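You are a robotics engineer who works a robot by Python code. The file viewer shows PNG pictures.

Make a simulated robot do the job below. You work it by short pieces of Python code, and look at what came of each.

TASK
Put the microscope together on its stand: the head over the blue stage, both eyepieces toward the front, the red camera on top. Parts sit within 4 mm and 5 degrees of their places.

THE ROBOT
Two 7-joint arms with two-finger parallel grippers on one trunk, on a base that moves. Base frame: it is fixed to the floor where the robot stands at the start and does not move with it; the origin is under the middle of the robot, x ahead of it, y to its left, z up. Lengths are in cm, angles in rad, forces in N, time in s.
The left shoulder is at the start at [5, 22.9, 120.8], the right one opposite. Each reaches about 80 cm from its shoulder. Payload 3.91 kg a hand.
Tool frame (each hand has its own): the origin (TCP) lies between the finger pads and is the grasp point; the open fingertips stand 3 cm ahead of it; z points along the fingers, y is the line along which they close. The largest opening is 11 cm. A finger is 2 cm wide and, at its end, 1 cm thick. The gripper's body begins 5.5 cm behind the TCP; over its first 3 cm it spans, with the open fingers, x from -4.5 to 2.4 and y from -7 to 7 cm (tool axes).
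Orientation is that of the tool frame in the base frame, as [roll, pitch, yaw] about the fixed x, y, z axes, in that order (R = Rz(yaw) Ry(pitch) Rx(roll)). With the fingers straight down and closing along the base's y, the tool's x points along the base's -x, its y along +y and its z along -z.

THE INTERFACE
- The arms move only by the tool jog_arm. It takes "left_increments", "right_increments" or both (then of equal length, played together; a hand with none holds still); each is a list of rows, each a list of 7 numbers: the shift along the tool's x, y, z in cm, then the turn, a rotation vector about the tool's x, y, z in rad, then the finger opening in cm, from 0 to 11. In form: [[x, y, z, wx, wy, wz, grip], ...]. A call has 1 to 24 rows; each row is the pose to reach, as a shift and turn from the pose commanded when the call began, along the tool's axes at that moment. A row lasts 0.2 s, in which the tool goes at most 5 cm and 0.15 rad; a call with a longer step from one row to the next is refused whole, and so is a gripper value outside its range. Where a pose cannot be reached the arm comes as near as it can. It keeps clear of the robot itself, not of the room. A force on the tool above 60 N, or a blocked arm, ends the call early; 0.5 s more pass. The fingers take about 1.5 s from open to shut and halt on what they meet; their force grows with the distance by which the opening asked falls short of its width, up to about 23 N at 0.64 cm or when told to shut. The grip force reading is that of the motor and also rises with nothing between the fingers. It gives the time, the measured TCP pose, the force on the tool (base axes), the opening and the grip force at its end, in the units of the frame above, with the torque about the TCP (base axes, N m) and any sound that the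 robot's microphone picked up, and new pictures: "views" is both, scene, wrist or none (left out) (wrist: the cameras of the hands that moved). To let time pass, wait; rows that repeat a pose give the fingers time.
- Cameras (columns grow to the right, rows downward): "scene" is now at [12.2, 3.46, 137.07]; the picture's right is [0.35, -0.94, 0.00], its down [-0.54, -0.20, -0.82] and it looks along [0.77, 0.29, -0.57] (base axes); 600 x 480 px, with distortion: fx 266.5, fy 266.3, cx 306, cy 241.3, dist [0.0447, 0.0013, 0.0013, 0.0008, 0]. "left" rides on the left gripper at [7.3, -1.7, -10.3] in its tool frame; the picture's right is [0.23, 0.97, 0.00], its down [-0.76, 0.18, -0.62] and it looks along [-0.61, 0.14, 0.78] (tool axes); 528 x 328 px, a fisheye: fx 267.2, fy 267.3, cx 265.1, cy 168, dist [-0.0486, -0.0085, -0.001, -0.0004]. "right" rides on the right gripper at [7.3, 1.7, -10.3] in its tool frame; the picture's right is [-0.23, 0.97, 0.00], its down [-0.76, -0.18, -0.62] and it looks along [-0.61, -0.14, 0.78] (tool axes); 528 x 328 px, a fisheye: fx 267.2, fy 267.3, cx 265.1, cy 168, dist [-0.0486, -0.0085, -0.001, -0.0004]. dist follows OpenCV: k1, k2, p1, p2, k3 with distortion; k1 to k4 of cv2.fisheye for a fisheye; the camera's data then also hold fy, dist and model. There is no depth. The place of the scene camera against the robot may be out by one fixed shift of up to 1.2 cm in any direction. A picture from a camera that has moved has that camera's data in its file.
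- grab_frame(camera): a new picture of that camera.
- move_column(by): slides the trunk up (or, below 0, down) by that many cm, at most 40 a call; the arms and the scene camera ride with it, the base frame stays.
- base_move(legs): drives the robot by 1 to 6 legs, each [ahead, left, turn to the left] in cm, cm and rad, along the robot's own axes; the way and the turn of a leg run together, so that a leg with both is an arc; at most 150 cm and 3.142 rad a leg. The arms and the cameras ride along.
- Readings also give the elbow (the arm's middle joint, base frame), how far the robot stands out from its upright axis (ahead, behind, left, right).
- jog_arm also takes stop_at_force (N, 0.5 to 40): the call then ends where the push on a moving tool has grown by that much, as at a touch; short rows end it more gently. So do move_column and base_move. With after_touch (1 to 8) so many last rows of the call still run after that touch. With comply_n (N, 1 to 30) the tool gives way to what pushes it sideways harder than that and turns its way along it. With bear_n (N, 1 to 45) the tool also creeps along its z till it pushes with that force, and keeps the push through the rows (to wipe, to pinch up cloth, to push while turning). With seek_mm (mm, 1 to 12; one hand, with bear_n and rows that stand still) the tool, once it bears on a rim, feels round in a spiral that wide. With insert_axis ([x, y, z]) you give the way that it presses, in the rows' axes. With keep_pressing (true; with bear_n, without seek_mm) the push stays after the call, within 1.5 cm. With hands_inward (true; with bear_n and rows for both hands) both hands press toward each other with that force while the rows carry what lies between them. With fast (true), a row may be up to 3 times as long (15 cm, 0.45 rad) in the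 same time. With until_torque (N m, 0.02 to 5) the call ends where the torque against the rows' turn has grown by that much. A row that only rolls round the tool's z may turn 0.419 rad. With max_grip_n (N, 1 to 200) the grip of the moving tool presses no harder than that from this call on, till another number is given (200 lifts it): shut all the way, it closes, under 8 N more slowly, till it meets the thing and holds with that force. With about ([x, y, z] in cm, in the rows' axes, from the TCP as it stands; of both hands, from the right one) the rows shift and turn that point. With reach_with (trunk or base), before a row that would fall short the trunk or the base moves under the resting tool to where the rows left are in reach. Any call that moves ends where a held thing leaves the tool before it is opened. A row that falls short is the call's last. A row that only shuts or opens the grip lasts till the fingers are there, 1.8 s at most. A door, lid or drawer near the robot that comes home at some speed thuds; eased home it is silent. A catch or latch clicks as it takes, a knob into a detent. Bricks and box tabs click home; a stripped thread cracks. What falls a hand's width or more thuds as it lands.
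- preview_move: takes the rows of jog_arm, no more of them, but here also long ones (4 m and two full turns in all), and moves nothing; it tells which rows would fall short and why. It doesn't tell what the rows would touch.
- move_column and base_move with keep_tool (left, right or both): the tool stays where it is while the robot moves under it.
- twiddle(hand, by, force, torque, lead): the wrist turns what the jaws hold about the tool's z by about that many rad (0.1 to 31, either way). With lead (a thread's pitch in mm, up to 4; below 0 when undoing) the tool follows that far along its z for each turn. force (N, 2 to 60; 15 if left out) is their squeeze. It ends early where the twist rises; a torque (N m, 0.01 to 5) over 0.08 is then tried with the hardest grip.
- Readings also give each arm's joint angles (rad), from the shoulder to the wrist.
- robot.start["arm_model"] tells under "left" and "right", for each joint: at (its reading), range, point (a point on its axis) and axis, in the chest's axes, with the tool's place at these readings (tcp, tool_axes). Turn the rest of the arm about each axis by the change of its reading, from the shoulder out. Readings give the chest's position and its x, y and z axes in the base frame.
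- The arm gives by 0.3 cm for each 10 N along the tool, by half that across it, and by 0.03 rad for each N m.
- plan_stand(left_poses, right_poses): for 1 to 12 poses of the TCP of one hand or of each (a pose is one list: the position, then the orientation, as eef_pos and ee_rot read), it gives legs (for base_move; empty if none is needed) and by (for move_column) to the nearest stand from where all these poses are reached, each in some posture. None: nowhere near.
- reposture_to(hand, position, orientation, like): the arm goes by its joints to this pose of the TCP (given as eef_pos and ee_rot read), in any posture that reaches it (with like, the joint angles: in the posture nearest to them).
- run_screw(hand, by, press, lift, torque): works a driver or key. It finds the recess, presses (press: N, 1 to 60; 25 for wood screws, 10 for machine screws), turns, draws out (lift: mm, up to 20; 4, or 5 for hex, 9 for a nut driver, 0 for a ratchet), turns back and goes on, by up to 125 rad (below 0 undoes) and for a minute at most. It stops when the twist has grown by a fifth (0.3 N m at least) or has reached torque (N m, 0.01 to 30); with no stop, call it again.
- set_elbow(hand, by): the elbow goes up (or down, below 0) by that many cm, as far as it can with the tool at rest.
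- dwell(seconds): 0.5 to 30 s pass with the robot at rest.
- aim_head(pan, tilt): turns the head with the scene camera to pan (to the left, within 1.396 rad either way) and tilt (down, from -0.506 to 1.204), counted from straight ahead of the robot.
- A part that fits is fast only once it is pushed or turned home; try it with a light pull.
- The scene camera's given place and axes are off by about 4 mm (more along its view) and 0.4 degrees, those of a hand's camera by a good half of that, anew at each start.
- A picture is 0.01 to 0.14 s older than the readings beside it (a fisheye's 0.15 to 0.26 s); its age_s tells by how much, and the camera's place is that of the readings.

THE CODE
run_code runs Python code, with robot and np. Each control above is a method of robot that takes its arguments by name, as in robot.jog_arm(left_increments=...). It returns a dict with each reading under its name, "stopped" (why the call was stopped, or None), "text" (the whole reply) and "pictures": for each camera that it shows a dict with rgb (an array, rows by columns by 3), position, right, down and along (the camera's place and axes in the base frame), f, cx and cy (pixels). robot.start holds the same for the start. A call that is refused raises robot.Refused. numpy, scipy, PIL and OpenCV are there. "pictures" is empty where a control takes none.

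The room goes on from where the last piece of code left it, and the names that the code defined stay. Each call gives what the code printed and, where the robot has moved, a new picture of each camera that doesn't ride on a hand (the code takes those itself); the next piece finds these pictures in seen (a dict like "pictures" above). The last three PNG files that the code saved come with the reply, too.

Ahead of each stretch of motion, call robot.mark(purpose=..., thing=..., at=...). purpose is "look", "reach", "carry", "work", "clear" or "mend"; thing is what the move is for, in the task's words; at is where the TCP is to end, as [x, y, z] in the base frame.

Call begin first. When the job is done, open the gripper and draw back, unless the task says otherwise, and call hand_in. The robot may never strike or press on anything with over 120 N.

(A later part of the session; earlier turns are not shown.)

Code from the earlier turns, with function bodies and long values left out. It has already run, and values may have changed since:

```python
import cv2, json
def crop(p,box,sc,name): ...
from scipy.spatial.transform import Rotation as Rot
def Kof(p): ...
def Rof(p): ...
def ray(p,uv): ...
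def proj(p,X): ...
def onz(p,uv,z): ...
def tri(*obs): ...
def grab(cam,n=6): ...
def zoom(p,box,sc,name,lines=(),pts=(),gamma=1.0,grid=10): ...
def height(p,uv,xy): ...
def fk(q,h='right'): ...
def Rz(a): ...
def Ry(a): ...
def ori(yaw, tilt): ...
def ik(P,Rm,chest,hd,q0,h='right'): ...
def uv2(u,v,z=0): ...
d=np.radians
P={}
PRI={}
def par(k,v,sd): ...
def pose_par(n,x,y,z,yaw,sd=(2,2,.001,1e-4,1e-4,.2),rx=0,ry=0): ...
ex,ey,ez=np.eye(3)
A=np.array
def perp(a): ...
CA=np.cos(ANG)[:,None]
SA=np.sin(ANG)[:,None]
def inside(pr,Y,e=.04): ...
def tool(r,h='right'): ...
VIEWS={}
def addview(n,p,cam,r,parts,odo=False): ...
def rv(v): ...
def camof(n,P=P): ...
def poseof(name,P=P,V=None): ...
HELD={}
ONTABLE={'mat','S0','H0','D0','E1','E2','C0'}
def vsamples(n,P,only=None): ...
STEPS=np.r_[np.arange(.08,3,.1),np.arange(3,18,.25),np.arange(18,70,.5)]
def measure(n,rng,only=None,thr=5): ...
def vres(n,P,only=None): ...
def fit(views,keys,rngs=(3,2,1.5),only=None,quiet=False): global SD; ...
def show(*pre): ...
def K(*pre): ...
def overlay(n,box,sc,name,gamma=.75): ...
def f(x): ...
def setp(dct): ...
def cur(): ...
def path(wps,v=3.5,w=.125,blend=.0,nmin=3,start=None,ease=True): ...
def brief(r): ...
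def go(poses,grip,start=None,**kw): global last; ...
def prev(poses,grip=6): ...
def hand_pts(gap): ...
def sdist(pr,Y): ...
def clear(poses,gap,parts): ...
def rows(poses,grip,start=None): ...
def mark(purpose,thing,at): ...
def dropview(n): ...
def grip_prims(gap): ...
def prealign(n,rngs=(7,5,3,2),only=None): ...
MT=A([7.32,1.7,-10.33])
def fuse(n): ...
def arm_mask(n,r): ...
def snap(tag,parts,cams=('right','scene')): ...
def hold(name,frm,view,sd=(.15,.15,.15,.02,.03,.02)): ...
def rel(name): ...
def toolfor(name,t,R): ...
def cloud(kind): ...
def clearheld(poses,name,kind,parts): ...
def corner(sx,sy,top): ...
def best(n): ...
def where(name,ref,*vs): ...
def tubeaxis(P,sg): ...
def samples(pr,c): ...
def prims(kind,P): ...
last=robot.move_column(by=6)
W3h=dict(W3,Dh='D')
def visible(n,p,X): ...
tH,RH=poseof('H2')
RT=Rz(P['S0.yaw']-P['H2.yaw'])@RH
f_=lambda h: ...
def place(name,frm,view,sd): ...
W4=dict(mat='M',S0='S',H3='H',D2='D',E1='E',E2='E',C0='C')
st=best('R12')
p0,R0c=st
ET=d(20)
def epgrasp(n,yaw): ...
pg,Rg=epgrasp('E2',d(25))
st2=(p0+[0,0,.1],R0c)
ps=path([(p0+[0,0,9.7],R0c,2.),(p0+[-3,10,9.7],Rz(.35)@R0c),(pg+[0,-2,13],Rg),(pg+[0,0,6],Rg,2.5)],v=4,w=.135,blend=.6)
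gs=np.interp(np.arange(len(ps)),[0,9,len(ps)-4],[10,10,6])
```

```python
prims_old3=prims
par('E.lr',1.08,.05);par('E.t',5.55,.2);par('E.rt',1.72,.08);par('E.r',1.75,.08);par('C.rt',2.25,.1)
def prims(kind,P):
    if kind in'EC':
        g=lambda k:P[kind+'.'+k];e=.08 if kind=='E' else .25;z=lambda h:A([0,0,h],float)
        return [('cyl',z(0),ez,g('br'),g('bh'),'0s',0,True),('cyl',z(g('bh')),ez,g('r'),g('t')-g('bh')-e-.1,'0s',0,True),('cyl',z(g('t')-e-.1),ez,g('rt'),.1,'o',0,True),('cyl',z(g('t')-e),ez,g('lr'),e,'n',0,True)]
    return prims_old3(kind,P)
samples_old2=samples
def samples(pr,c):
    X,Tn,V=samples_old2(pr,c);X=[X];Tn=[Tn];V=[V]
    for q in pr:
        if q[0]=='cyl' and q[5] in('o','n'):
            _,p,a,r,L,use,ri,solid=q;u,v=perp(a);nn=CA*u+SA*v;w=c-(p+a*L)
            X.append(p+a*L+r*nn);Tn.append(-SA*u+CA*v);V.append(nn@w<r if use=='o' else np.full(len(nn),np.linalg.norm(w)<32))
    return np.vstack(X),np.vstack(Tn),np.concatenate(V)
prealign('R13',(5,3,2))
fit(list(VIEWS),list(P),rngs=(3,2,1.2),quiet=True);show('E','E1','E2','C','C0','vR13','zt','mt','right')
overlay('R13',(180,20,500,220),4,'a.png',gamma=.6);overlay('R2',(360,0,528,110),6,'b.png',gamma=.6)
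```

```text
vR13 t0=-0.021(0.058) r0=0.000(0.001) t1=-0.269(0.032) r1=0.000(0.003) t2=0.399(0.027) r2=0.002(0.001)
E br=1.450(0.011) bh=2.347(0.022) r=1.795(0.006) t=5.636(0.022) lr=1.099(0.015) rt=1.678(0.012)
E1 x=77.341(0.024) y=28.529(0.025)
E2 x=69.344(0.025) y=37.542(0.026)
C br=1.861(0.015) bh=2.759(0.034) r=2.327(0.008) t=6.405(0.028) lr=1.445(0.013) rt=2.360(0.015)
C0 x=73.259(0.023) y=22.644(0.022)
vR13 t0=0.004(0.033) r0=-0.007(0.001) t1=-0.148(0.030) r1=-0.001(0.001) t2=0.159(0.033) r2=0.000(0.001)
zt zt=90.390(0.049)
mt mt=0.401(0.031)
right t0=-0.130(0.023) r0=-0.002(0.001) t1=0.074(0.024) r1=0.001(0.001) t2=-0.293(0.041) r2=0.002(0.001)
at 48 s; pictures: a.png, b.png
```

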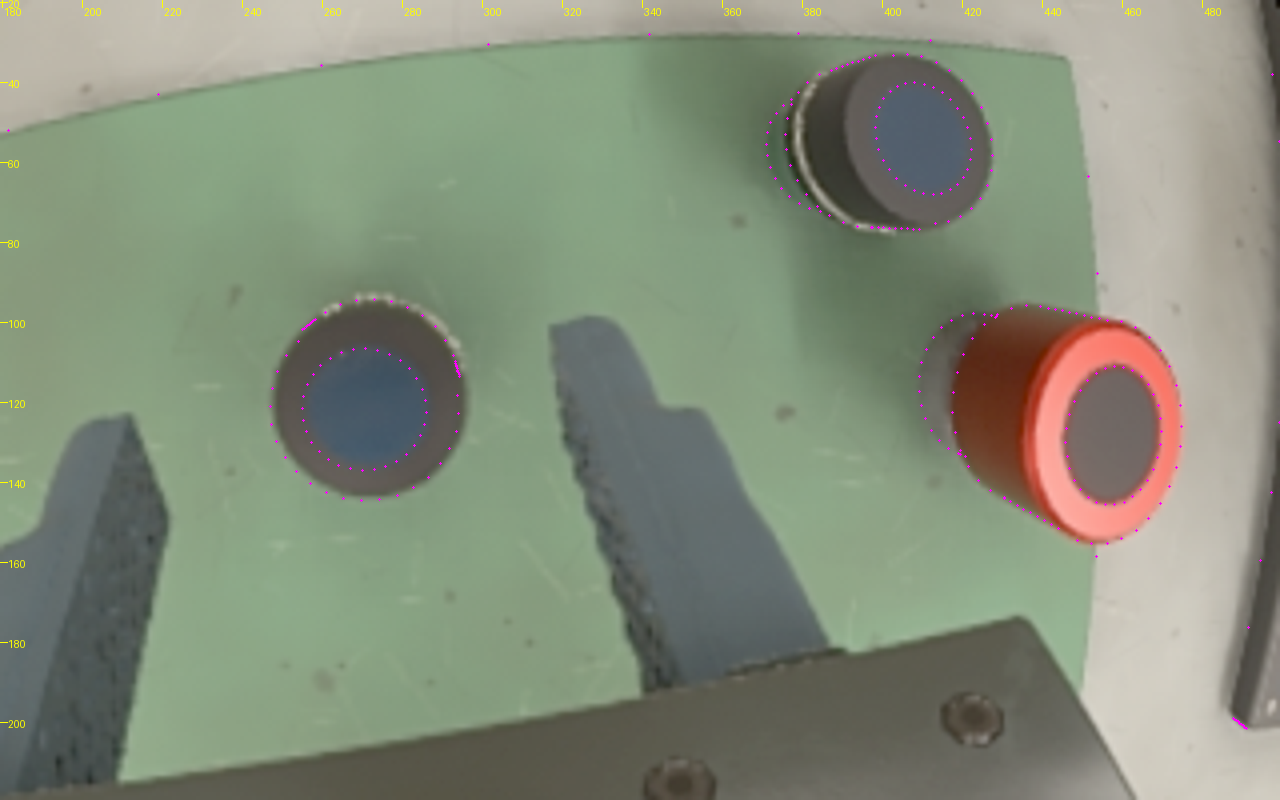

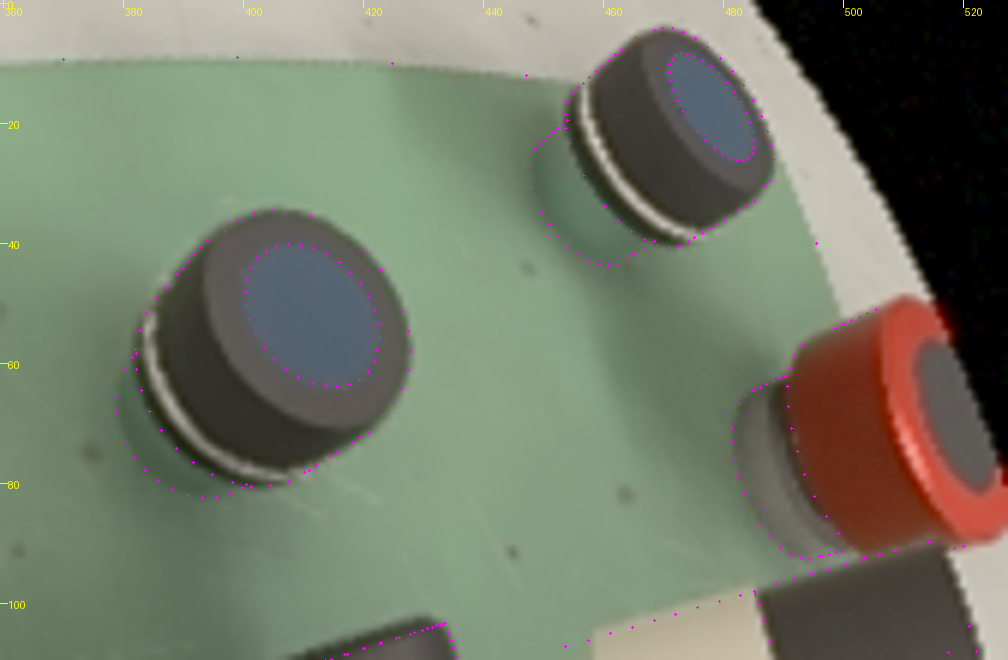

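```python
for n,V in VIEWS.items():
    if V['cam']=='right':
        for i in range(3): PRI[f'v{n}.t{i}']=(0,.13);PRI[f'v{n}.r{i}']=(0,.0025)
fit(list(VIEWS),list(P),rngs=(2,1.5,1.2),quiet=True);show('E','E1','E2','C','C0','zt','mt','right','D','D2','H3','S0')
for k in('4','5','6','7','8','10','11','12','13'):
    tp,tR,_=VIEWS['S'+k]['tools']['right'];a=tp+tR@MT;fu=VIEWS['R'+k]['p']['position'];raw=(fu-.75*a)/.25
    print(k,'cam reading-tcp reading',raw-a,' fit-tcp reading',fu+[P[f'vR{k}.t{i}'] for i in range(3)]-a,' scene',A([P[f'vS{k}.t{i}'] for i in range(3)]))
print(robot.grab_frame(camera='right')['text'])
```

```text
E br=1.446(0.011) bh=2.350(0.022) r=1.792(0.006) t=5.632(0.022) lr=1.097(0.015) rt=1.685(0.011)
E1 x=77.333(0.032) y=28.507(0.033)
E2 x=69.340(0.034) y=37.511(0.036)
C br=1.858(0.015) bh=2.770(0.035) r=2.326(0.009) t=6.417(0.028) lr=1.456(0.012) rt=2.360(0.014)
C0 x=73.252(0.030) y=22.635(0.029)
zt zt=90.393(0.055)
mt mt=0.392(0.033)
right t0=-0.127(0.033) r0=-0.002(0.001) t1=0.088(0.029) r1=0.001(0.001) t2=-0.256(0.050) r2=0.001(0.001)
D fr=3.643(0.014) fh=5.153(0.030) xf=4.186(0.024) xb=4.228(0.020) by=4.591(0.008) bt=10.382(0.022) px=2.018(0.018) pr=1.469(0.004) pt=14.927(0.026) ex=6.008(0.020) ey=3.106(0.006) ez=12.740(0.022) er=1.807(0.004) el=2.906(0.008) kx=0.828(0.018) kz=7.763(0.020) kr=1.269(0.004) ky=5.604(0.010) rr=0.761(0.028) ea=0.820(0.003)
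D2 x=79.605(0.200) y=0.270(0.200) z=102.439(0.150) rx=0.006(0.015) ry=-0.017(0.015) yaw=0.250(0.020)
H3 x=90.444(0.039) y=2.929(0.037) z=105.222(0.045) rx=-0.001(0.004) ry=-0.013(0.004) yaw=0.250(0.004)
S0 x=90.459(0.038) y=2.944(0.032) yaw=0.253(0.001)
4 cam reading-tcp reading [ 0.067 -0.018 -0.016]  fit-tcp reading [ 0.024  0.095 -0.071]  scene [-0.023 -0.015  0.016]
5 cam reading-tcp reading [ 0.206 -0.025  0.008]  fit-tcp reading [0.025 0.154 0.171]  scene [ 0.026 -0.001 -0.002]
6 cam reading-tcp reading [-0.15  -0.122  0.031]  fit-tcp reading [-0.01   0.041  0.093]  scene [0.02  0.016 0.004]
7 cam reading-tcp reading [-0.189 -0.088  0.065]  fit-tcp reading [-0.01   0.007 -0.06 ]  scene [-0.001  0.02   0.007]
8 cam reading-tcp reading [ 0.039 -0.201 -0.065]  fit-tcp reading [ 0.11  -0.116 -0.081]  scene [0.015 0.018 0.008]
10 cam reading-tcp reading [-0.127  0.123  0.071]  fit-tcp reading [-0.002  0.012 -0.021]  scene [ 0.005 -0.033  0.023]
11 cam reading-tcp reading [0.075 0.005 0.121]  fit-tcp reading [ 0.013  0.077 -0.186]  scene [-0.011 -0.025 -0.001]
12 cam reading-tcp reading [-0.047 -0.126  0.131]  fit-tcp reading [ 0.084 -0.033 -0.038]  scene [ 0.013  0.036 -0.031]
13 cam reading-tcp reading [-0.115 -0.079  0.025]  fit-tcp reading [-0.029 -0.267  0.33 ]  scene [-0.014  0.002  0.008]
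taken
at 48 s; pictures: none, as the robot has not moved
```

```python
def gray(a): return cv2.cvtColor(a,cv2.COLOR_RGB2GRAY).astype(np.float32)
def shift(a,b,box):
    x0,y0,x1,y1=box;w=np.float32([[1,0,x0],[0,1,y0]]);_,w=cv2.findTransformECC(gray(a)[y0:y1,x0:x1],gray(b),w,cv2.MOTION_TRANSLATION);return w[:,2]-[x0,y0]
for i in range(6):
    q=robot.grab_frame(camera='right')['pictures']['right'];print(q['age_s'],q['position'],shift(VIEWS['R13']['p']['rgb'],q['rgb'],(235,80,305,155)))
```

```text
0.185 [ 72.41  37.29 114.65] [0.002 0.006]
0.185 [ 72.41  37.29 114.65] [-0.01   0.006]
0.185 [ 72.41  37.29 114.65] [-0.004 -0.005]
0.185 [ 72.41  37.29 114.65] [-0.002  0.001]
0.185 [ 72.41  37.29 114.65] [-0.001 -0.009]
0.185 [ 72.41  37.29 114.65] [-0.01  -0.009]
at 48 s; pictures: none, as the robot has not moved
```

```python
for i in range(3): PRI[f'vR13.t{i}']=(0,.4)
def soft(ps):
    (a,Ra),(b,Rb)=ps[-2],ps[-1];return ps[:-1]+[(b+.06*(a-b),Rb),(b,Rb)]
def snap(tag,parts,cams=('right','scene'),sd=.08):
    for c in cams:
        n=c[0].upper()+tag;addview(n,grab(c,6),c,last,parts);fuse(n)
        if c=='scene': arm_mask(n,last)
        else:
            for i in range(3): PRI[f'v{n}.t{i}']=(0,sd);PRI[f'v{n}.r{i}']=(0,.0025)
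pg,Rg=epgrasp('E2',d(25));st=(cur()[0]+[-.02,-.08,0],cur()[1])
ps=soft(path([(pg+[0,0,3],Rg),(pg,Rg)],v=2,start=st))
go(ps,np.linspace(5.8,4.8,len(ps)),st)
snap('14',W4,('right',));prealign('R14',(5,3,2,1.2));print(best('R14')[0]-pg)
overlay('R14',(150,0,528,240),3.2,'a.png',gamma=.6)
```

```text
{'stopped': None, 'time': 49.8, 'eef_pos': [68.8, 37.29, 96.64], 'ee_rot': [3.141, -0.35, 0.437], 'contact_force': [-0.4, -0.7, -0.5], 'ft_torque': [-0.01, -0.01, -0.01], 'finger_gap': 4.79, 'grasp_force': 0.0, 'joint angles': [1.449, 0.18, -1.796, 1.08, -1.85, 1.068, 0.918], 'elbow': [51.96, 7.82, 122.77], "right joints allow a turn about the tool's z of": [2.094, -3.84], 'chest position': [9.42, 21.22, 126.83]}
["right joints allow a turn about the tool's z of: [2.094, -3.84]"]
  err [-0.041  0.012  0.005] [-0.    -0.001  0.   ]
vR14 t0=0.009(0.039) r0=0.001(0.001) t1=-0.078(0.027) r1=0.001(0.002) t2=-0.034(0.017) r2=-0.000(0.001)
[-0.057 -0.043 -0.009]
at 50 s; pictures: scene, a.png
```

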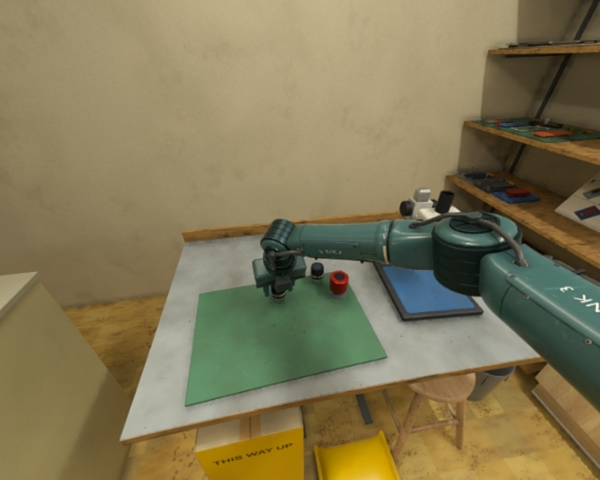

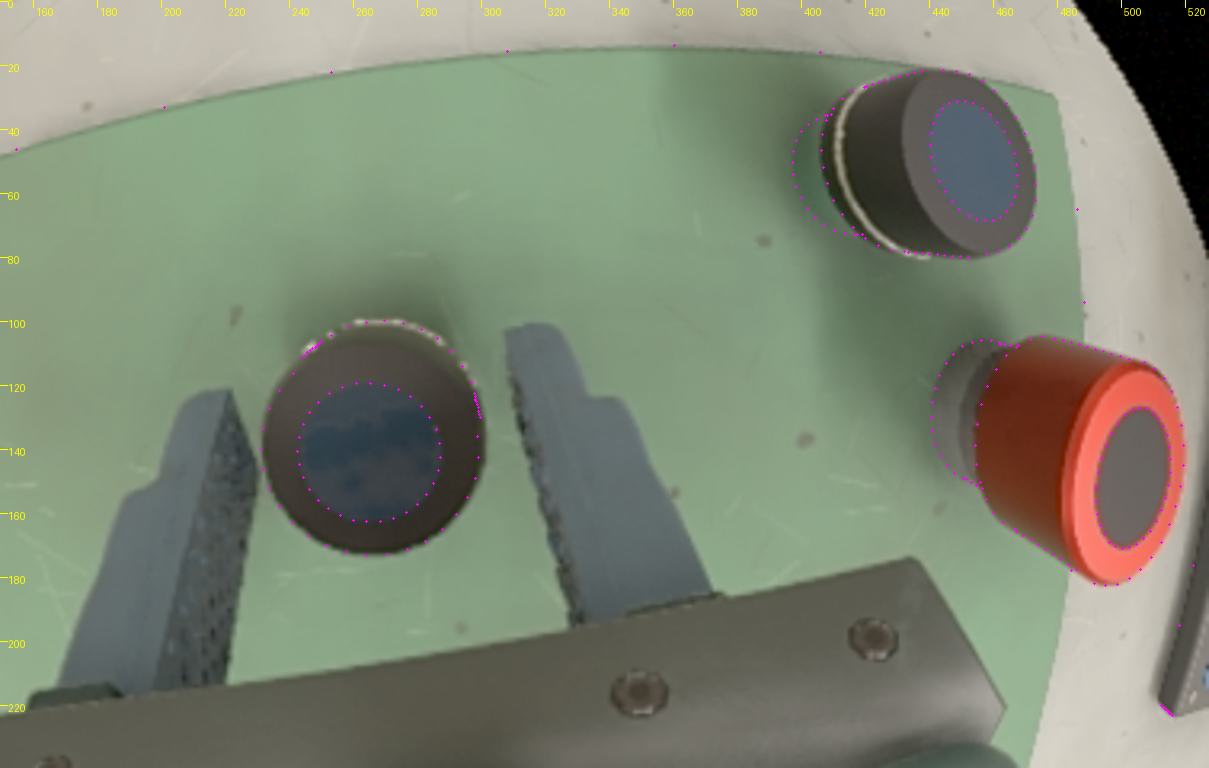

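```python
go([cur()],0)
hold('Eh','E2','R14',sd=(.1,.1,.1,.01,.015,.001))
W5={k:v for k,v in W4.items() if k!='E2'};W5h=dict(W5,Eh='E')
snap('15',W5h,('right',));fit(list(VIEWS),list(P),rngs=(3,2,1.2),quiet=True);show('Eh','E','right');print(rel('Eh'))
def tubeframe(D,sg):
    t,R=poseof(D);m,a=tubeaxis(P,sg);return t+R@m,R@Ry(-P['D.ea'])
def eptool(name,D,sg,h,dx=0,dy=0):
    t,R=tubeframe(D,sg);return toolfor(name,t+R@[dx,dy,h],R)
st=best('R15');p0,R0c=st
ps=soft(path([(p0+[0,0,9],R0c,3),eptool('Eh','D2',-1,5,0,13),eptool('Eh','D2',-1,3,0,1)+(3,),eptool('Eh','D2',-1,1.5)+(1.2,)],v=4,blend=.7,start=st));print(len(ps),ps[-1][0])
clear(ps,3.6,W5);clearheld(ps,'Eh','E',W5);prev(ps+[eptool('Eh','D2',-1,-2.6)],0)
```

```text
{'stopped': None, 'time': 50.6, 'eef_pos': [68.81, 37.29, 96.64], 'ee_rot': [3.141, -0.35, 0.437], 'contact_force': [-0.3, -0.3, 0.1], 'mean force': [-0.14, 0.03, -0.09], 'ft_torque': [0.01, 0.04, 0.01], 'finger_gap': 3.55, 'grasp_force': 22.8, 'joint angles': [1.449, 0.18, -1.796, 1.08, -1.852, 1.066, 0.918], 'elbow': [51.96, 7.82, 122.77], "right joints allow a turn about the tool's z of": [2.094, -3.84], 'chest position': [9.42, 21.22, 126.83]}
["right joints allow a turn about the tool's z of: [2.094, -3.84]"]
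  err [0.01 0.   0.  ] [0. 0. 0.]
Eh x=0.033(0.043) y=-0.018(0.046) z=0.011(0.072) rx=0.004(0.008) ry=-0.003(0.010)
E br=1.445(0.011) bh=2.359(0.021) r=1.801(0.005) t=5.626(0.020) lr=1.096(0.012) rt=1.701(0.009)
right t0=-0.119(0.031) r0=-0.002(0.001) t1=0.085(0.027) r1=0.001(0.001) t2=-0.241(0.047) r2=0.001(0.001)
(array([-1.396, -0.005,  5.694]), array([[ 0.852,  0.399,  0.339],
       [ 0.424, -0.906,  0.003],
       [ 0.308,  0.141, -0.941]]))
20 [ 68.789  -6.061 119.542]
clearance body,fingers {'S0': [23.67, 19.68], 'H3': [17.55, 10.77], 'D2': [11.23, 4.16], 'E1': [9.11, 6.98], 'C0': [8.69, 9.43], 'mat': 4.16}
held clearance {'S0': 16.69, 'H3': 8.42, 'D2': 1.4, 'E1': 8.34, 'C0': 8.51}
every row is in reach
at 51 s; pictures: scene
```

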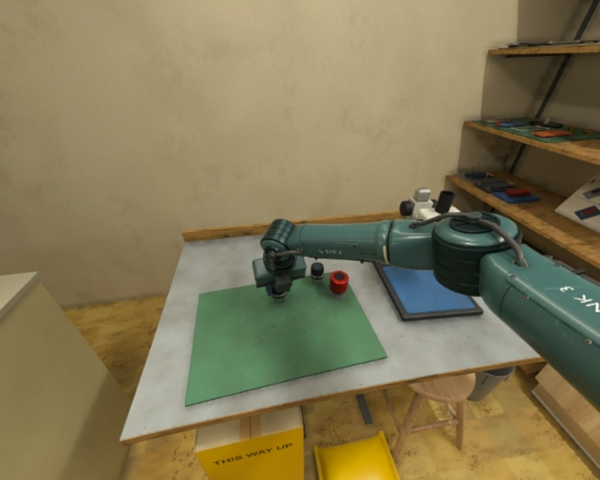

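```python
HELD['Eh']=(HELD['Eh'][0]@Rz(d(25)),HELD['Eh'][1]);fit(['R15'],K('Eh'),rngs=(2,1.2),quiet=True);print(rel('Eh'))
ps=soft(path([(p0+[0,0,9],R0c,3),eptool('Eh','D2',-1,5,0,13),eptool('Eh','D2',-1,3,0,1)+(3,),eptool('Eh','D2',-1,1.5)+(1.2,)],v=4,blend=.7,start=st));print(len(ps),ps[-1][0])
clear(ps,3.6,W5);clearheld(ps,'Eh','E',W5)
t_=robot.preview_move(right_increments=rows(ps+[eptool('Eh','D2',-1,-2.6)],0))['text'];print(t_);assert 'every row' in t_
mark('carry','eyepiece',eptool('Eh','D2',-1,-2.35)[0])
go(ps,0,st)
snap('16',W5h)
overlay('R16',(60,0,460,240),3,'a.png',gamma=.55);overlay('S16',(390,140,560,290),6,'b.png',gamma=.6)
```

```text
(array([-1.385, -0.004,  5.689]), array([[ 0.941,  0.002,  0.337],
       [ 0.001, -1.   ,  0.003],
       [ 0.337, -0.002, -0.941]]))
20 [ 68.695  -5.813 119.499]
clearance body,fingers {'S0': [23.67, 19.78], 'H3': [17.29, 11.11], 'D2': [11.98, 4.16], 'E1': [9.1, 6.98], 'C0': [8.69, 9.43], 'mat': 4.16}
held clearance {'S0': 16.69, 'H3': 8.42, 'D2': 1.4, 'E1': 8.29, 'C0': 8.56}
every row is in reach
{'stopped': None, 'time': 54.9, 'eef_pos': [68.74, -5.84, 119.58], 'ee_rot': [-3.128, -1.18, 0.234], 'contact_force': [-0.8, 0.0, -1.5], 'ft_torque': [-0.01, 0.02, 0.02], 'finger_gap': 3.55, 'grasp_force': 22.5, 'joint angles': [1.859, 1.756, -1.82, 2.166, -2.4, 0.665, 0.897], 'elbow': [28.03, -28.99, 124.89], "right joints allow a turn about the tool's z of": [2.443, -4.014], 'chest position': [9.42, 21.22, 126.76]}
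["right joints allow a turn about the tool's z of: [2.443, -4.014]"]
  err [ 0.045 -0.027  0.081] [ 0.002  0.002 -0.002]
at 55 s; pictures: scene, a.png, b.png
```

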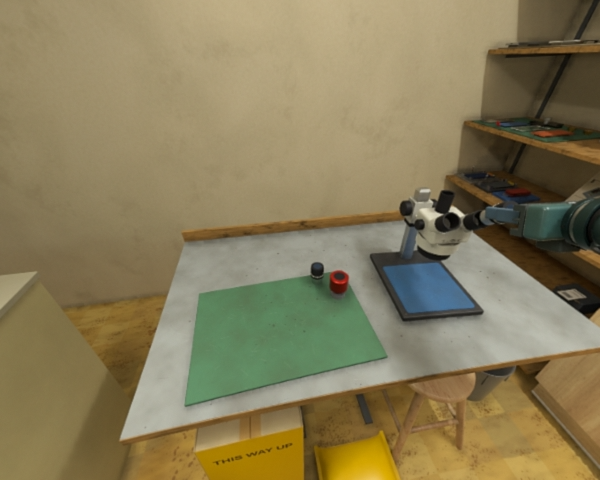

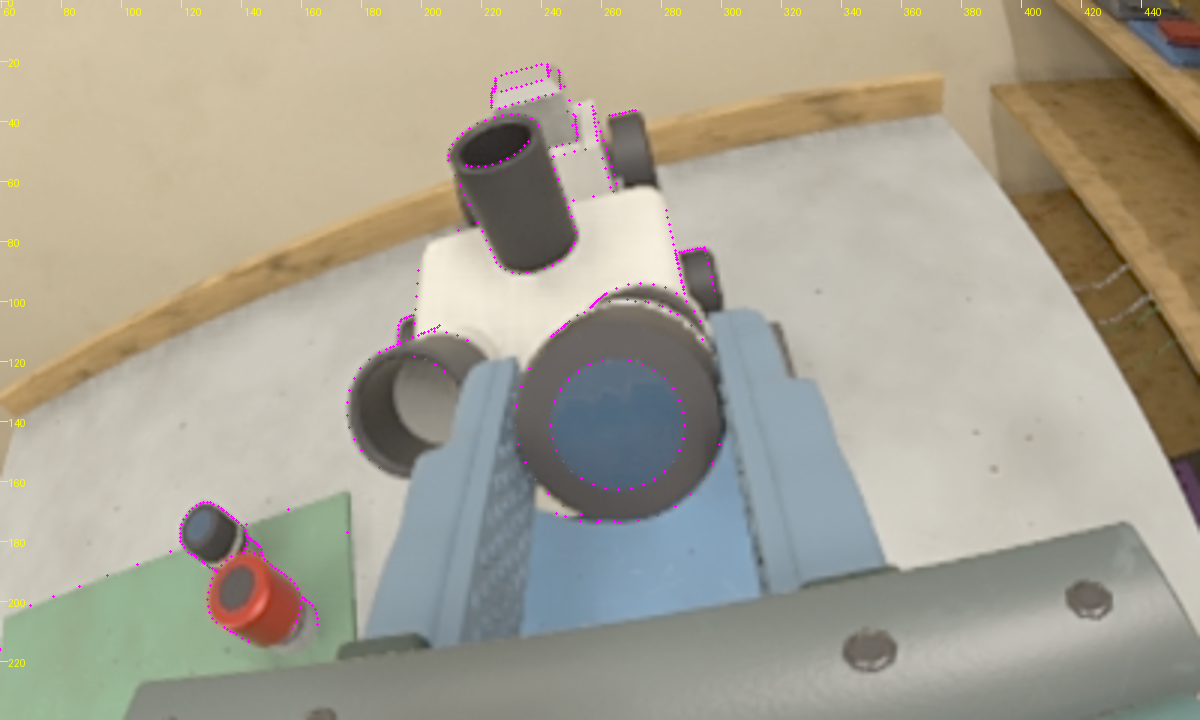

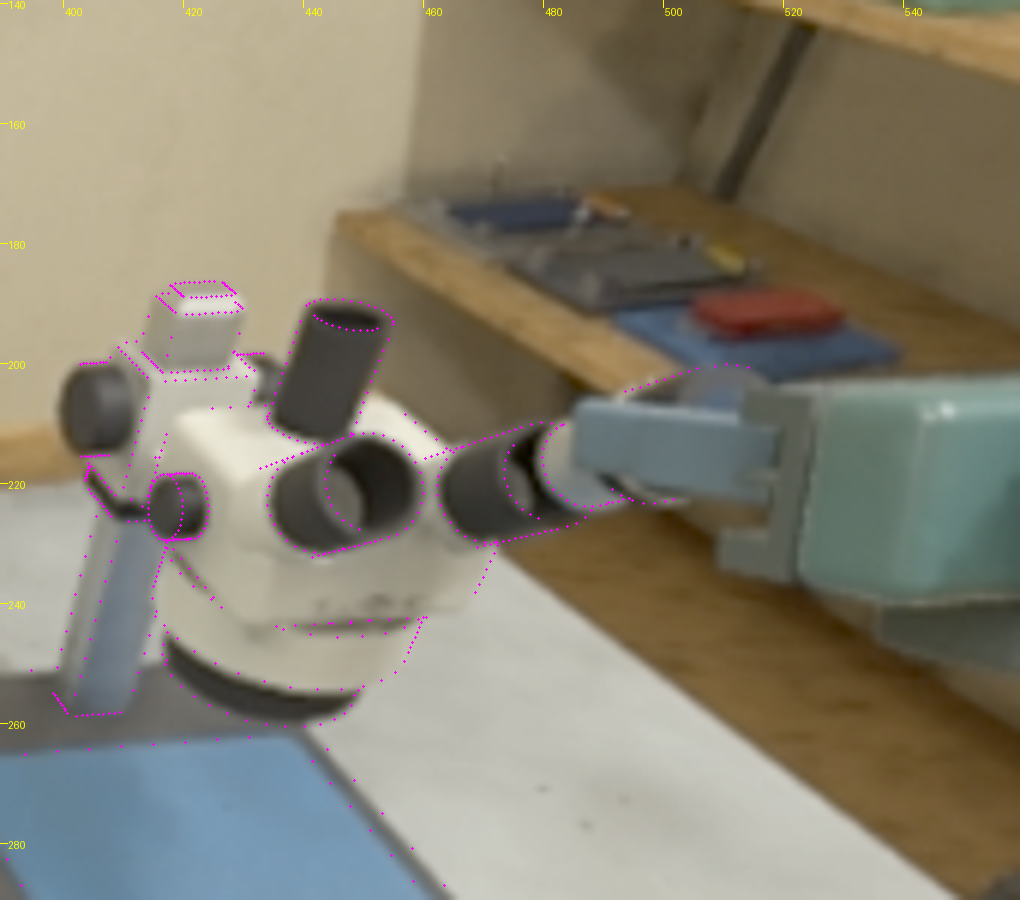

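```python
prims_old4=prims
par('D.ed',2.9,.3);par('D.ej',1.5,.1)
def prims(kind,P):
    o=prims_old4(kind,P)
    if kind=='D':
        for sg,i in((1,3),(-1,6)):
            m,a=tubeaxis(P,sg);o[i+1]=('cyl',m-a*6.2,a,P['D.er'],6.4-P['D.el'],'s',1.53,True)
            o.append(('cyl',m-a*6.2,a,P['D.ej'],6.2-P['D.ed'],'n',0,True))
    return o
fit(list(VIEWS),list(P),rngs=(3,2,1.5,1.2),quiet=True);show('D','D2','Eh','vR16','H3','right')
def intube(name,D,sg,*vs):
    t0,R0_=tubeframe(D,sg)
    for v in vs: t,R=poseof(name,P,VIEWS[v]);print(v,'in tube',R0_.T@(t-t0),'axis',R0_.T@R[:,2])
intube('Eh','D2',-1,'R16','S16');where('D2','S0','R16')
overlay('R16',(160,15,330,180),6,'a.png',gamma=.55)
```

```text
D fr=3.637(0.013) fh=5.160(0.029) xf=4.189(0.024) xb=4.226(0.020) by=4.589(0.008) bt=10.388(0.020) px=2.015(0.018) pr=1.469(0.004) pt=14.929(0.023) ex=6.006(0.020) ey=3.103(0.006) ez=12.746(0.020) er=1.807(0.004) el=2.903(0.008) kx=0.826(0.017) kz=7.770(0.019) kr=1.267(0.004) ky=5.604(0.009) rr=0.768(0.027) ea=0.817(0.003) ed=2.893(0.057) ej=1.494(0.039)
D2 x=79.581(0.051) y=0.186(0.040) z=102.474(0.044) rx=-0.001(0.003) ry=-0.017(0.003) yaw=0.250(0.003)
Eh x=0.025(0.032) y=-0.018(0.040) z=-0.011(0.054) rx=0.003(0.007) ry=-0.008(0.007)
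vR16 t0=0.029(0.055) r0=0.000(0.001) t1=0.035(0.047) r1=-0.001(0.001) t2=-0.011(0.042) r2=0.001(0.001)
H3 x=90.441(0.036) y=2.925(0.034) z=105.229(0.039) rx=0.000(0.003) ry=-0.013(0.003) yaw=0.250(0.003)
right t0=-0.127(0.030) r0=-0.002(0.001) t1=0.093(0.024) r1=0.001(0.001) t2=-0.242(0.041) r2=0.001(0.001)
R16 in tube [ 0.094 -0.014  1.427] axis [-0.004 -0.005  1.   ]
S16 in tube [ 0.042 -0.05   1.423] axis [-0.004 -0.005  1.   ]
R16 [-11.222   0.04   12.075] [-0.001 -0.017 -0.002]
at 55 s; pictures: a.png
```

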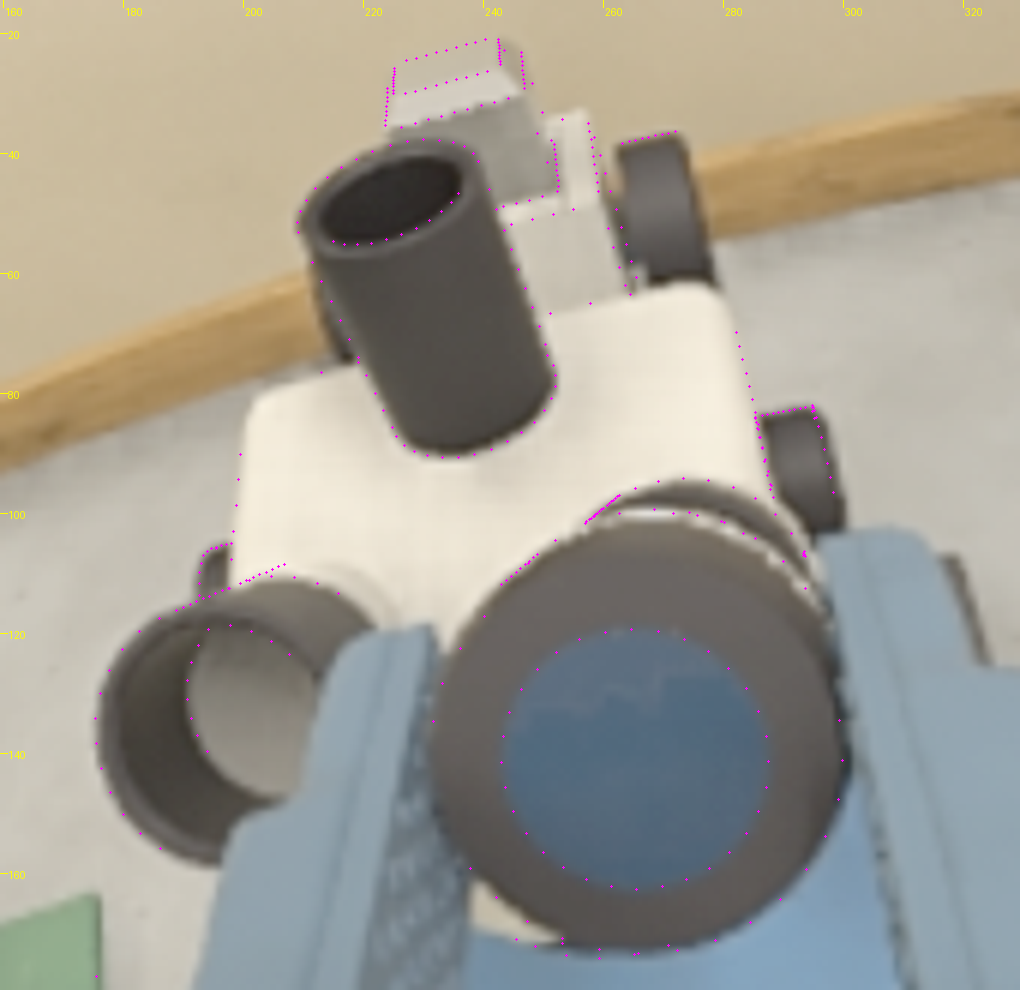

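```python
st=best('R16')
ps=path([eptool('Eh','D2',-1,.5)+(.35,),eptool('Eh','D2',-1,-.4)+(.2,),eptool('Eh','D2',-1,-2.1)+(.35,),eptool('Eh','D2',-1,-2.7)+(.15,)],start=st,ease=False);print(len(ps))
go(ps,0,st,stop_at_force=5)
snap('17',W5h);intube('Eh','D2',-1,'R17','S17')
overlay('R17',(140,0,350,190),5,'a.png',gamma=.55);overlay('S17',(390,160,540,280),7,'b.png',gamma=.6)
```

```text
17
{'stopped': "stopped in row 17 (right hand): the force on the tool changed by as much as was asked; the commanded pose now lies on the row's line, as far along as the tool got", 'time': 59.0, 'eef_pos': [71.32, -5.01, 117.05], 'ee_rot': [3.13, -1.176, 0.263], 'contact_force': [-0.1, -0.1, 1.0], 'ft_torque': [0.0, -0.03, -0.06], 'finger_gap': 3.55, 'grasp_force': 23.3, 'joint angles': [1.817, 1.662, -1.883, 2.072, -2.529, 0.592, 1.012], 'elbow': [30.85, -28.16, 125.8], "right joints allow a turn about the tool's z of": [1.92, -4.014], 'chest position': [9.4, 21.22, 126.76]}
["right joints allow a turn about the tool's z of: [1.92, -4.014]", "stopped in row 17 (right hand): the force on the tool changed by as much as was asked; the commanded pose now lies on the row's line, as far along as the tool got"]
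  err [-0.347  0.011  0.253] [-0.001  0.     0.004]
R17 in tube [-0.005  0.078 -2.31 ] axis [ 0.001 -0.003  1.   ]
S17 in tube [-0.038  0.113 -2.283] axis [ 0.    -0.002  1.   ]
at 59 s; pictures: scene, a.png, b.png
```

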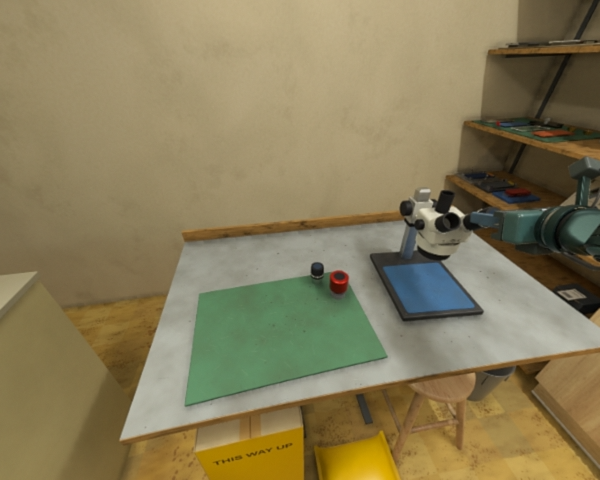

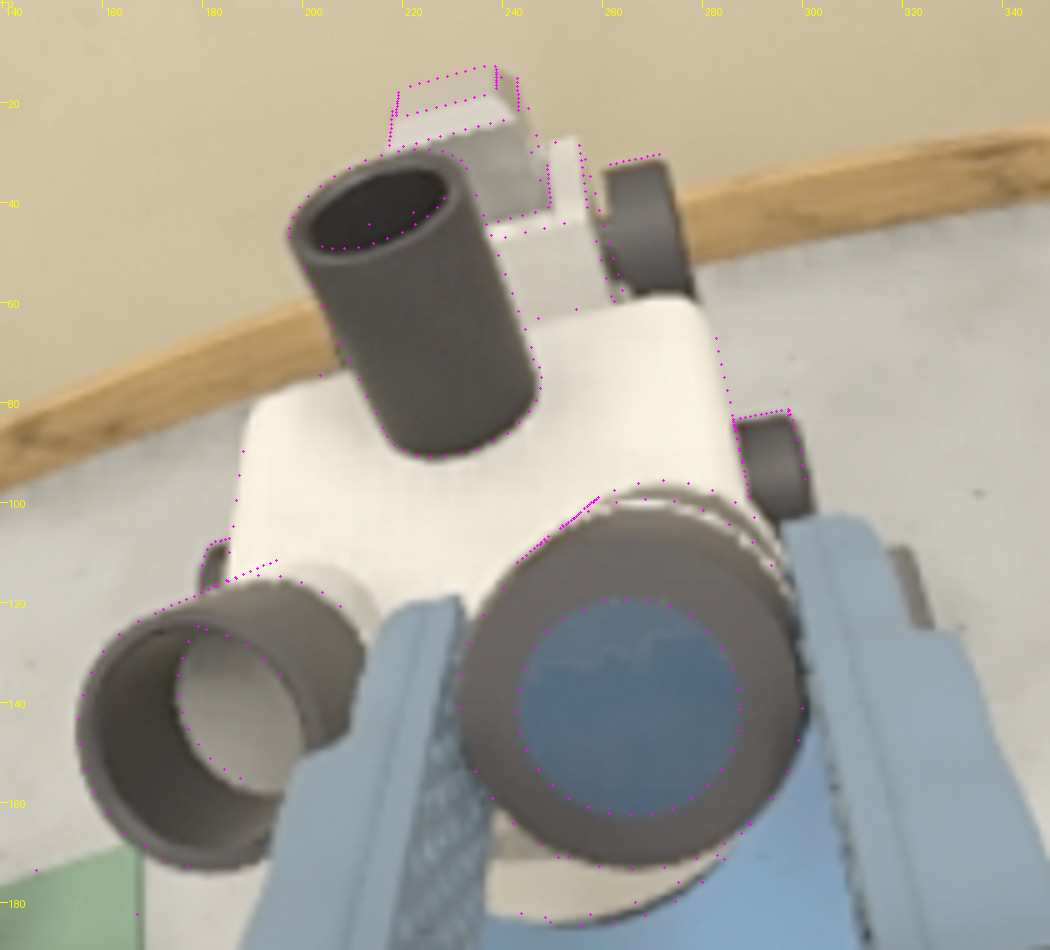

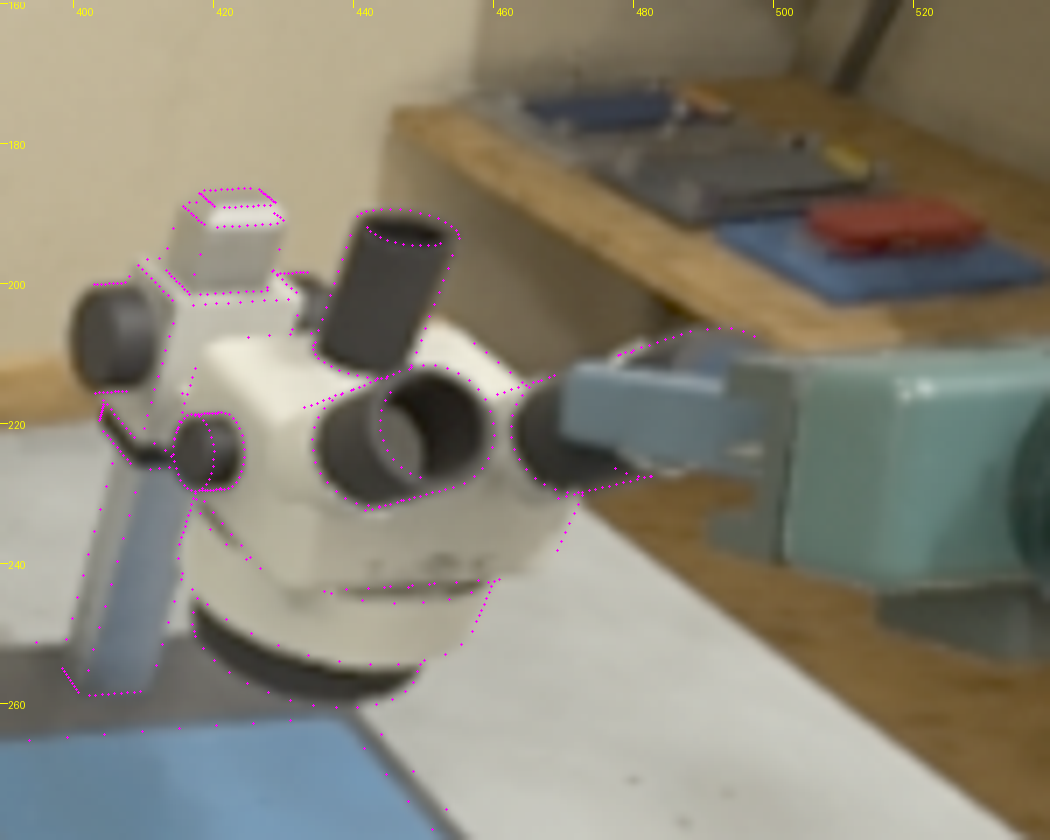

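```python
tT,RT=tubeframe('D2',-1)
def place_at(name,t,R,sd):
    y=np.arctan2(-R[0,1],R[1,1]);w=Rot.from_matrix(Rz(-y)@R).as_rotvec();pose_par(name,*t,y,sd=sd,rx=w[0],ry=w[1])
place_at('E3',tT+RT@[0,0,-2.33],RT,(.15,.15,.15,.02,.02,1e-4))
W6=dict(W5,E3='E');p0,R0c=cur()
pg,Rg=epgrasp('E1',d(20))
out=p0+RT@[0,0,6]
def route(): return soft(path([(out,R0c,2.2),(out+RT@[0,14,.5],R0c),(pg+[0,0,12],Rg),(pg+[0,0,4],Rg,2.5),(pg,Rg,1.8)],v=4,w=.135,blend=.6))
ps=route();print(len(ps));clear(ps,5.2,W6);prev(ps)
mark('clear','eyepiece',out)
go([(p0,R0c)],4.8)
ps=route();assert len(ps)<=24
mark('reach','eyepiece',pg)
go(ps,5.2)
snap('18',W6);fit(list(VIEWS),list(P),rngs=(3,2,1.2),quiet=True);print(best('R18')[0]-epgrasp('E1',d(20))[0]);show('vR18')
overlay('R18',(150,0,528,240),3.2,'a.png',gamma=.6)
```

```text
21
clearance body,fingers {'S0': [14.12, 14.37], 'H3': [14.75, 8.72], 'D2': [9.14, 1.68], 'E1': [5.39, 0.8], 'C0': [3.06, 1.63], 'E3': [6.5, 0.7], 'mat': 2.69}
every row is in reach
{'stopped': None, 'time': 59.5, 'eef_pos': [71.48, -4.93, 117.14], 'ee_rot': [3.13, -1.176, 0.263], 'contact_force': [-0.6, 0.0, -0.7], 'mean force': [-0.29, -0.29, 0.27], 'ft_torque': [0.01, -0.01, 0.02], 'finger_gap': 4.75, 'grasp_force': 0.1, 'joint angles': [1.815, 1.66, -1.883, 2.068, -2.527, 0.59, 1.014], 'elbow': [31.26, -28.34, 125.8], "right joints allow a turn about the tool's z of": [1.92, -4.014], 'chest position': [9.42, 21.22, 126.76]}
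["right joints allow a turn about the tool's z of: [1.92, -4.014]"]
  err [0.16 0.08 0.09] [0. 0. 0.]
{'stopped': None, 'time': 64.0, 'eef_pos': [76.65, 28.22, 96.35], 'ee_rot': [3.136, -0.347, 0.349], 'contact_force': [-1.3, -0.3, -0.7], 'ft_torque': [0.02, -0.02, -0.04], 'finger_gap': 5.15, 'grasp_force': 0.0, 'joint angles': [1.443, 0.312, -1.791, 0.925, -1.747, 1.016, 0.698], 'elbow': [52.39, 4.02, 122.66], "right joints allow a turn about the tool's z of": [2.269, -3.665], 'chest position': [9.52, 21.37, 126.81]}
["right joints allow a turn about the tool's z of: [2.269, -3.665]"]
  err [-0.158 -0.112 -0.293] [-0.006  0.    -0.002]
[-0.026 -0.121 -0.303]
vR18 t0=0.107(0.038) r0=0.000(0.001) t1=-0.009(0.029) r1=-0.000(0.002) t2=0.004(0.037) r2=-0.000(0.001)
at 64 s; pictures: scene, a.png
```

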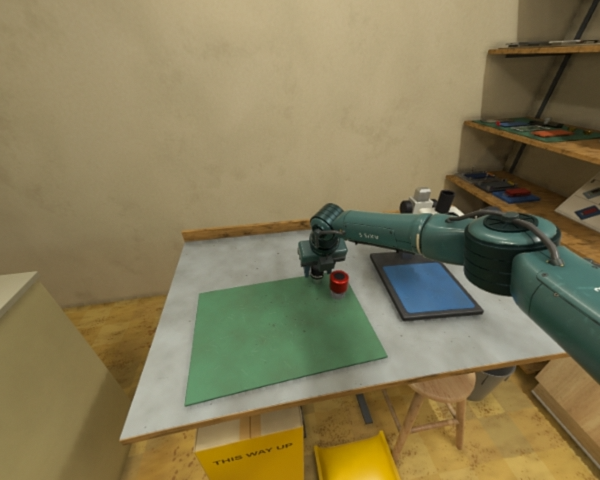

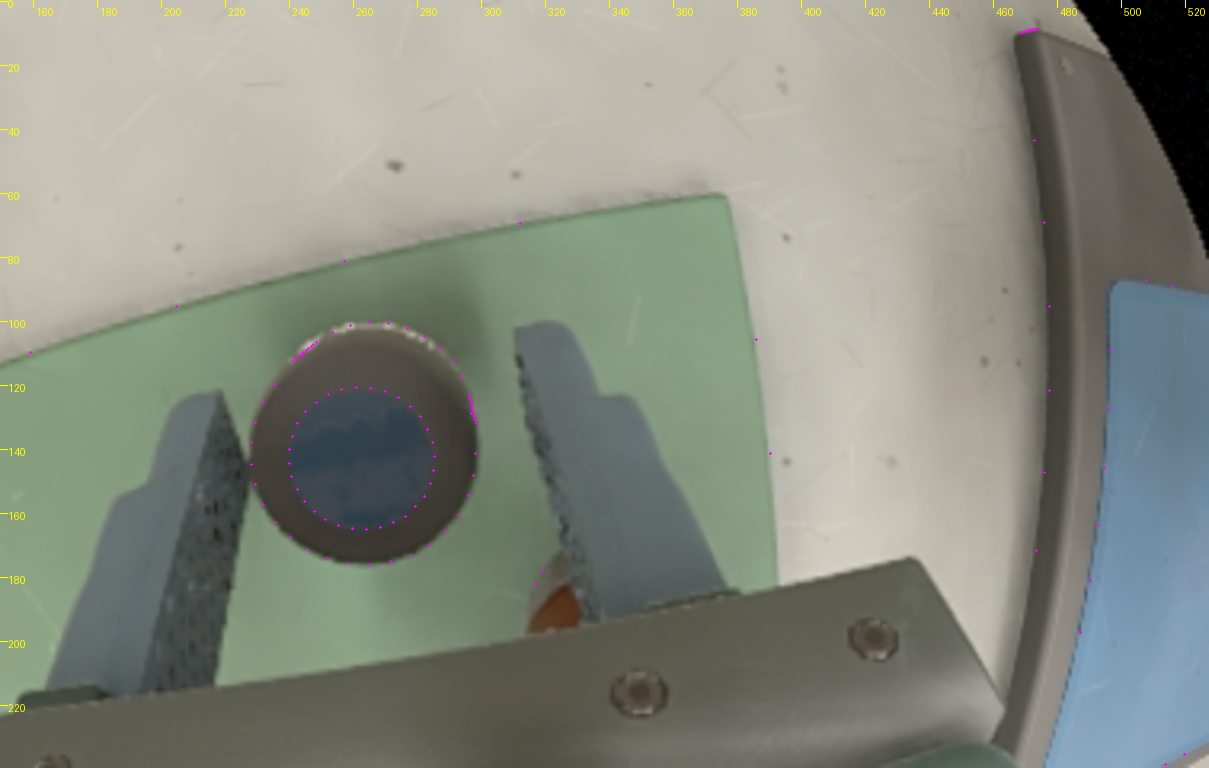

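```python
st=best('R18');pg,Rg=epgrasp('E1',d(20))
go([(pg,Rg)]*2,[4.6,0],st)
pose_par('E1b',P['E1.x'],P['E1.y'],0,d(20),sd=(.08,.08,.001,1e-4,1e-4,1e-4));ONTABLE.add('E1b')
W7={k:v for k,v in W6.items() if k!='E1'}
snap('19',dict(W7,E1b='E'),('right',));fit(list(VIEWS),list(P),rngs=(3,2,1.2),quiet=True)
hold('Ek','E1b','R19',sd=(.05,.05,.08,.01,.012,.001));print(rel('Ek'));W7h=dict(W7,Ek='E')
assert 3.4<last['right_finger_gap']<3.7
st=best('R19');p0,R0c=st
ps=soft(path([(p0+[0,0,9],R0c,3),eptool('Ek','D2',1,4,0,9),eptool('Ek','D2',1,2.8,0,.8)+(3,),eptool('Ek','D2',1,1.5)+(1.2,)],v=4,blend=.7,start=st));print(len(ps),ps[-1][0])
clear(ps,3.6,W7);clearheld(ps,'Ek','E',W7);clear([eptool('Ek','D2',1,h) for h in(1,0,-1,-2.4)],3.6,W7)
t_=robot.preview_move(right_increments=rows(ps+[eptool('Ek','D2',1,-2.6)],0))['text'];print(t_);assert 'every row' in t_
mark('carry','eyepiece',eptool('Ek','D2',1,-2.35)[0])
go(ps,0,st)
pose_par('D3',P['D2.x'],P['D2.y'],P['D2.z'],P['D2.yaw'],sd=(.1,.1,.05,.006,.006,.02),rx=P['D2.rx'],ry=P['D2.ry'])
for W_ in(W7,W7h): W_.pop('D2');W_['D3']='D'
snap('20',W7h);fit(list(VIEWS),list(P),rngs=(3,2,1.5,1.2),quiet=True);show('D2','D3','Ek','vR20');intube('Ek','D3',1,'R20','S20');intube('E3','D3',-1,'R20')
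overlay('R20',(190,0,400,190),5,'a.png',gamma=.55);overlay('S20',(380,160,530,280),7,'b.png',gamma=.6)
```

```text
{'stopped': None, 'time': 65.1, 'eef_pos': [76.76, 28.24, 96.75], 'ee_rot': [-3.139, -0.349, 0.347], 'contact_force': [-0.3, -0.2, -0.4], 'ft_torque': [0.02, 0.03, -0.05], 'finger_gap': 3.56, 'grasp_force': 23.2, 'joint angles': [1.447, 0.316, -1.787, 0.932, -1.744, 1.018, 0.7], 'elbow': [52.17, 3.26, 122.66], "right joints allow a turn about the tool's z of": [2.269, -3.665], 'chest position': [9.52, 21.37, 126.81]}
["right joints allow a turn about the tool's z of: [2.269, -3.665]"]
  err [-0.033 -0.088  0.102] [ 0.002  0.001 -0.001]
(array([-1.453, -0.005,  5.714]), array([[ 0.94 , -0.003,  0.342],
       [-0.002, -1.   , -0.002],
       [ 0.342,  0.001, -0.94 ]]))
17 [ 67.114   0.214 119.651]
clearance body,fingers {'S0': [14.97, 15.52], 'H3': [14.3, 11.25], 'D2': [9.08, 4.2], 'C0': [4.5, 2.11], 'E3': [9.02, 1.97], 'mat': 4.14}
held clearance {'S0': 16.52, 'H3': 8.53, 'D2': 1.4, 'C0': 2.83, 'E3': 2.77}
clearance body,fingers {'S0': [23.58, 16.42], 'H3': [13.54, 7.74], 'D2': [8.33, 0.31], 'C0': [25.78, 24.16], 'E3': [5.36, 1.0], 'mat': 24.14}
every row is in reach
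{'stopped': None, 'time': 68.8, 'eef_pos': [67.26, 0.21, 119.68], 'ee_rot': [-3.139, -1.183, 0.253], 'contact_force': [-0.7, 0.3, -0.4], 'ft_torque': [-0.03, 0.04, 0.0], 'finger_gap': 3.56, 'grasp_force': 23.3, 'joint angles': [1.782, 1.634, -1.772, 2.281, -2.583, 0.817, 1.152], 'elbow': [31.78, -28.4, 126.53], "right joints allow a turn about the tool's z of": [1.745, -4.189], 'chest position': [9.35, 21.37, 126.81]}
["right joints allow a turn about the tool's z of: [1.745, -4.189]"]
  err [ 0.146 -0.004  0.029] [-0.    -0.002  0.005]
D2 x=79.568(0.038) y=0.205(0.031) z=102.484(0.033) rx=-0.001(0.002) ry=-0.016(0.002) yaw=0.250(0.002)
D3 x=79.619(0.049) y=0.187(0.039) z=102.477(0.033) rx=-0.002(0.003) ry=-0.018(0.003) yaw=0.247(0.003)
Ek x=-0.003(0.028) y=-0.020(0.033) z=0.018(0.048) rx=0.001(0.007) ry=-0.000(0.006)
vR20 t0=-0.030(0.053) r0=0.000(0.001) t1=-0.062(0.047) r1=-0.001(0.001) t2=0.063(0.041) r2=-0.001(0.001)
R20 in tube [ 0.143 -0.152  1.538] axis [-0.002 -0.006  1.   ]
S20 in tube [ 0.118 -0.059  1.468] axis [-0.002 -0.007  1.   ]
R20 in tube [ 0.045 -0.075 -2.36 ] axis [0.011 0.004 1.   ]
at 69 s; pictures: scene, a.png, b.png
```

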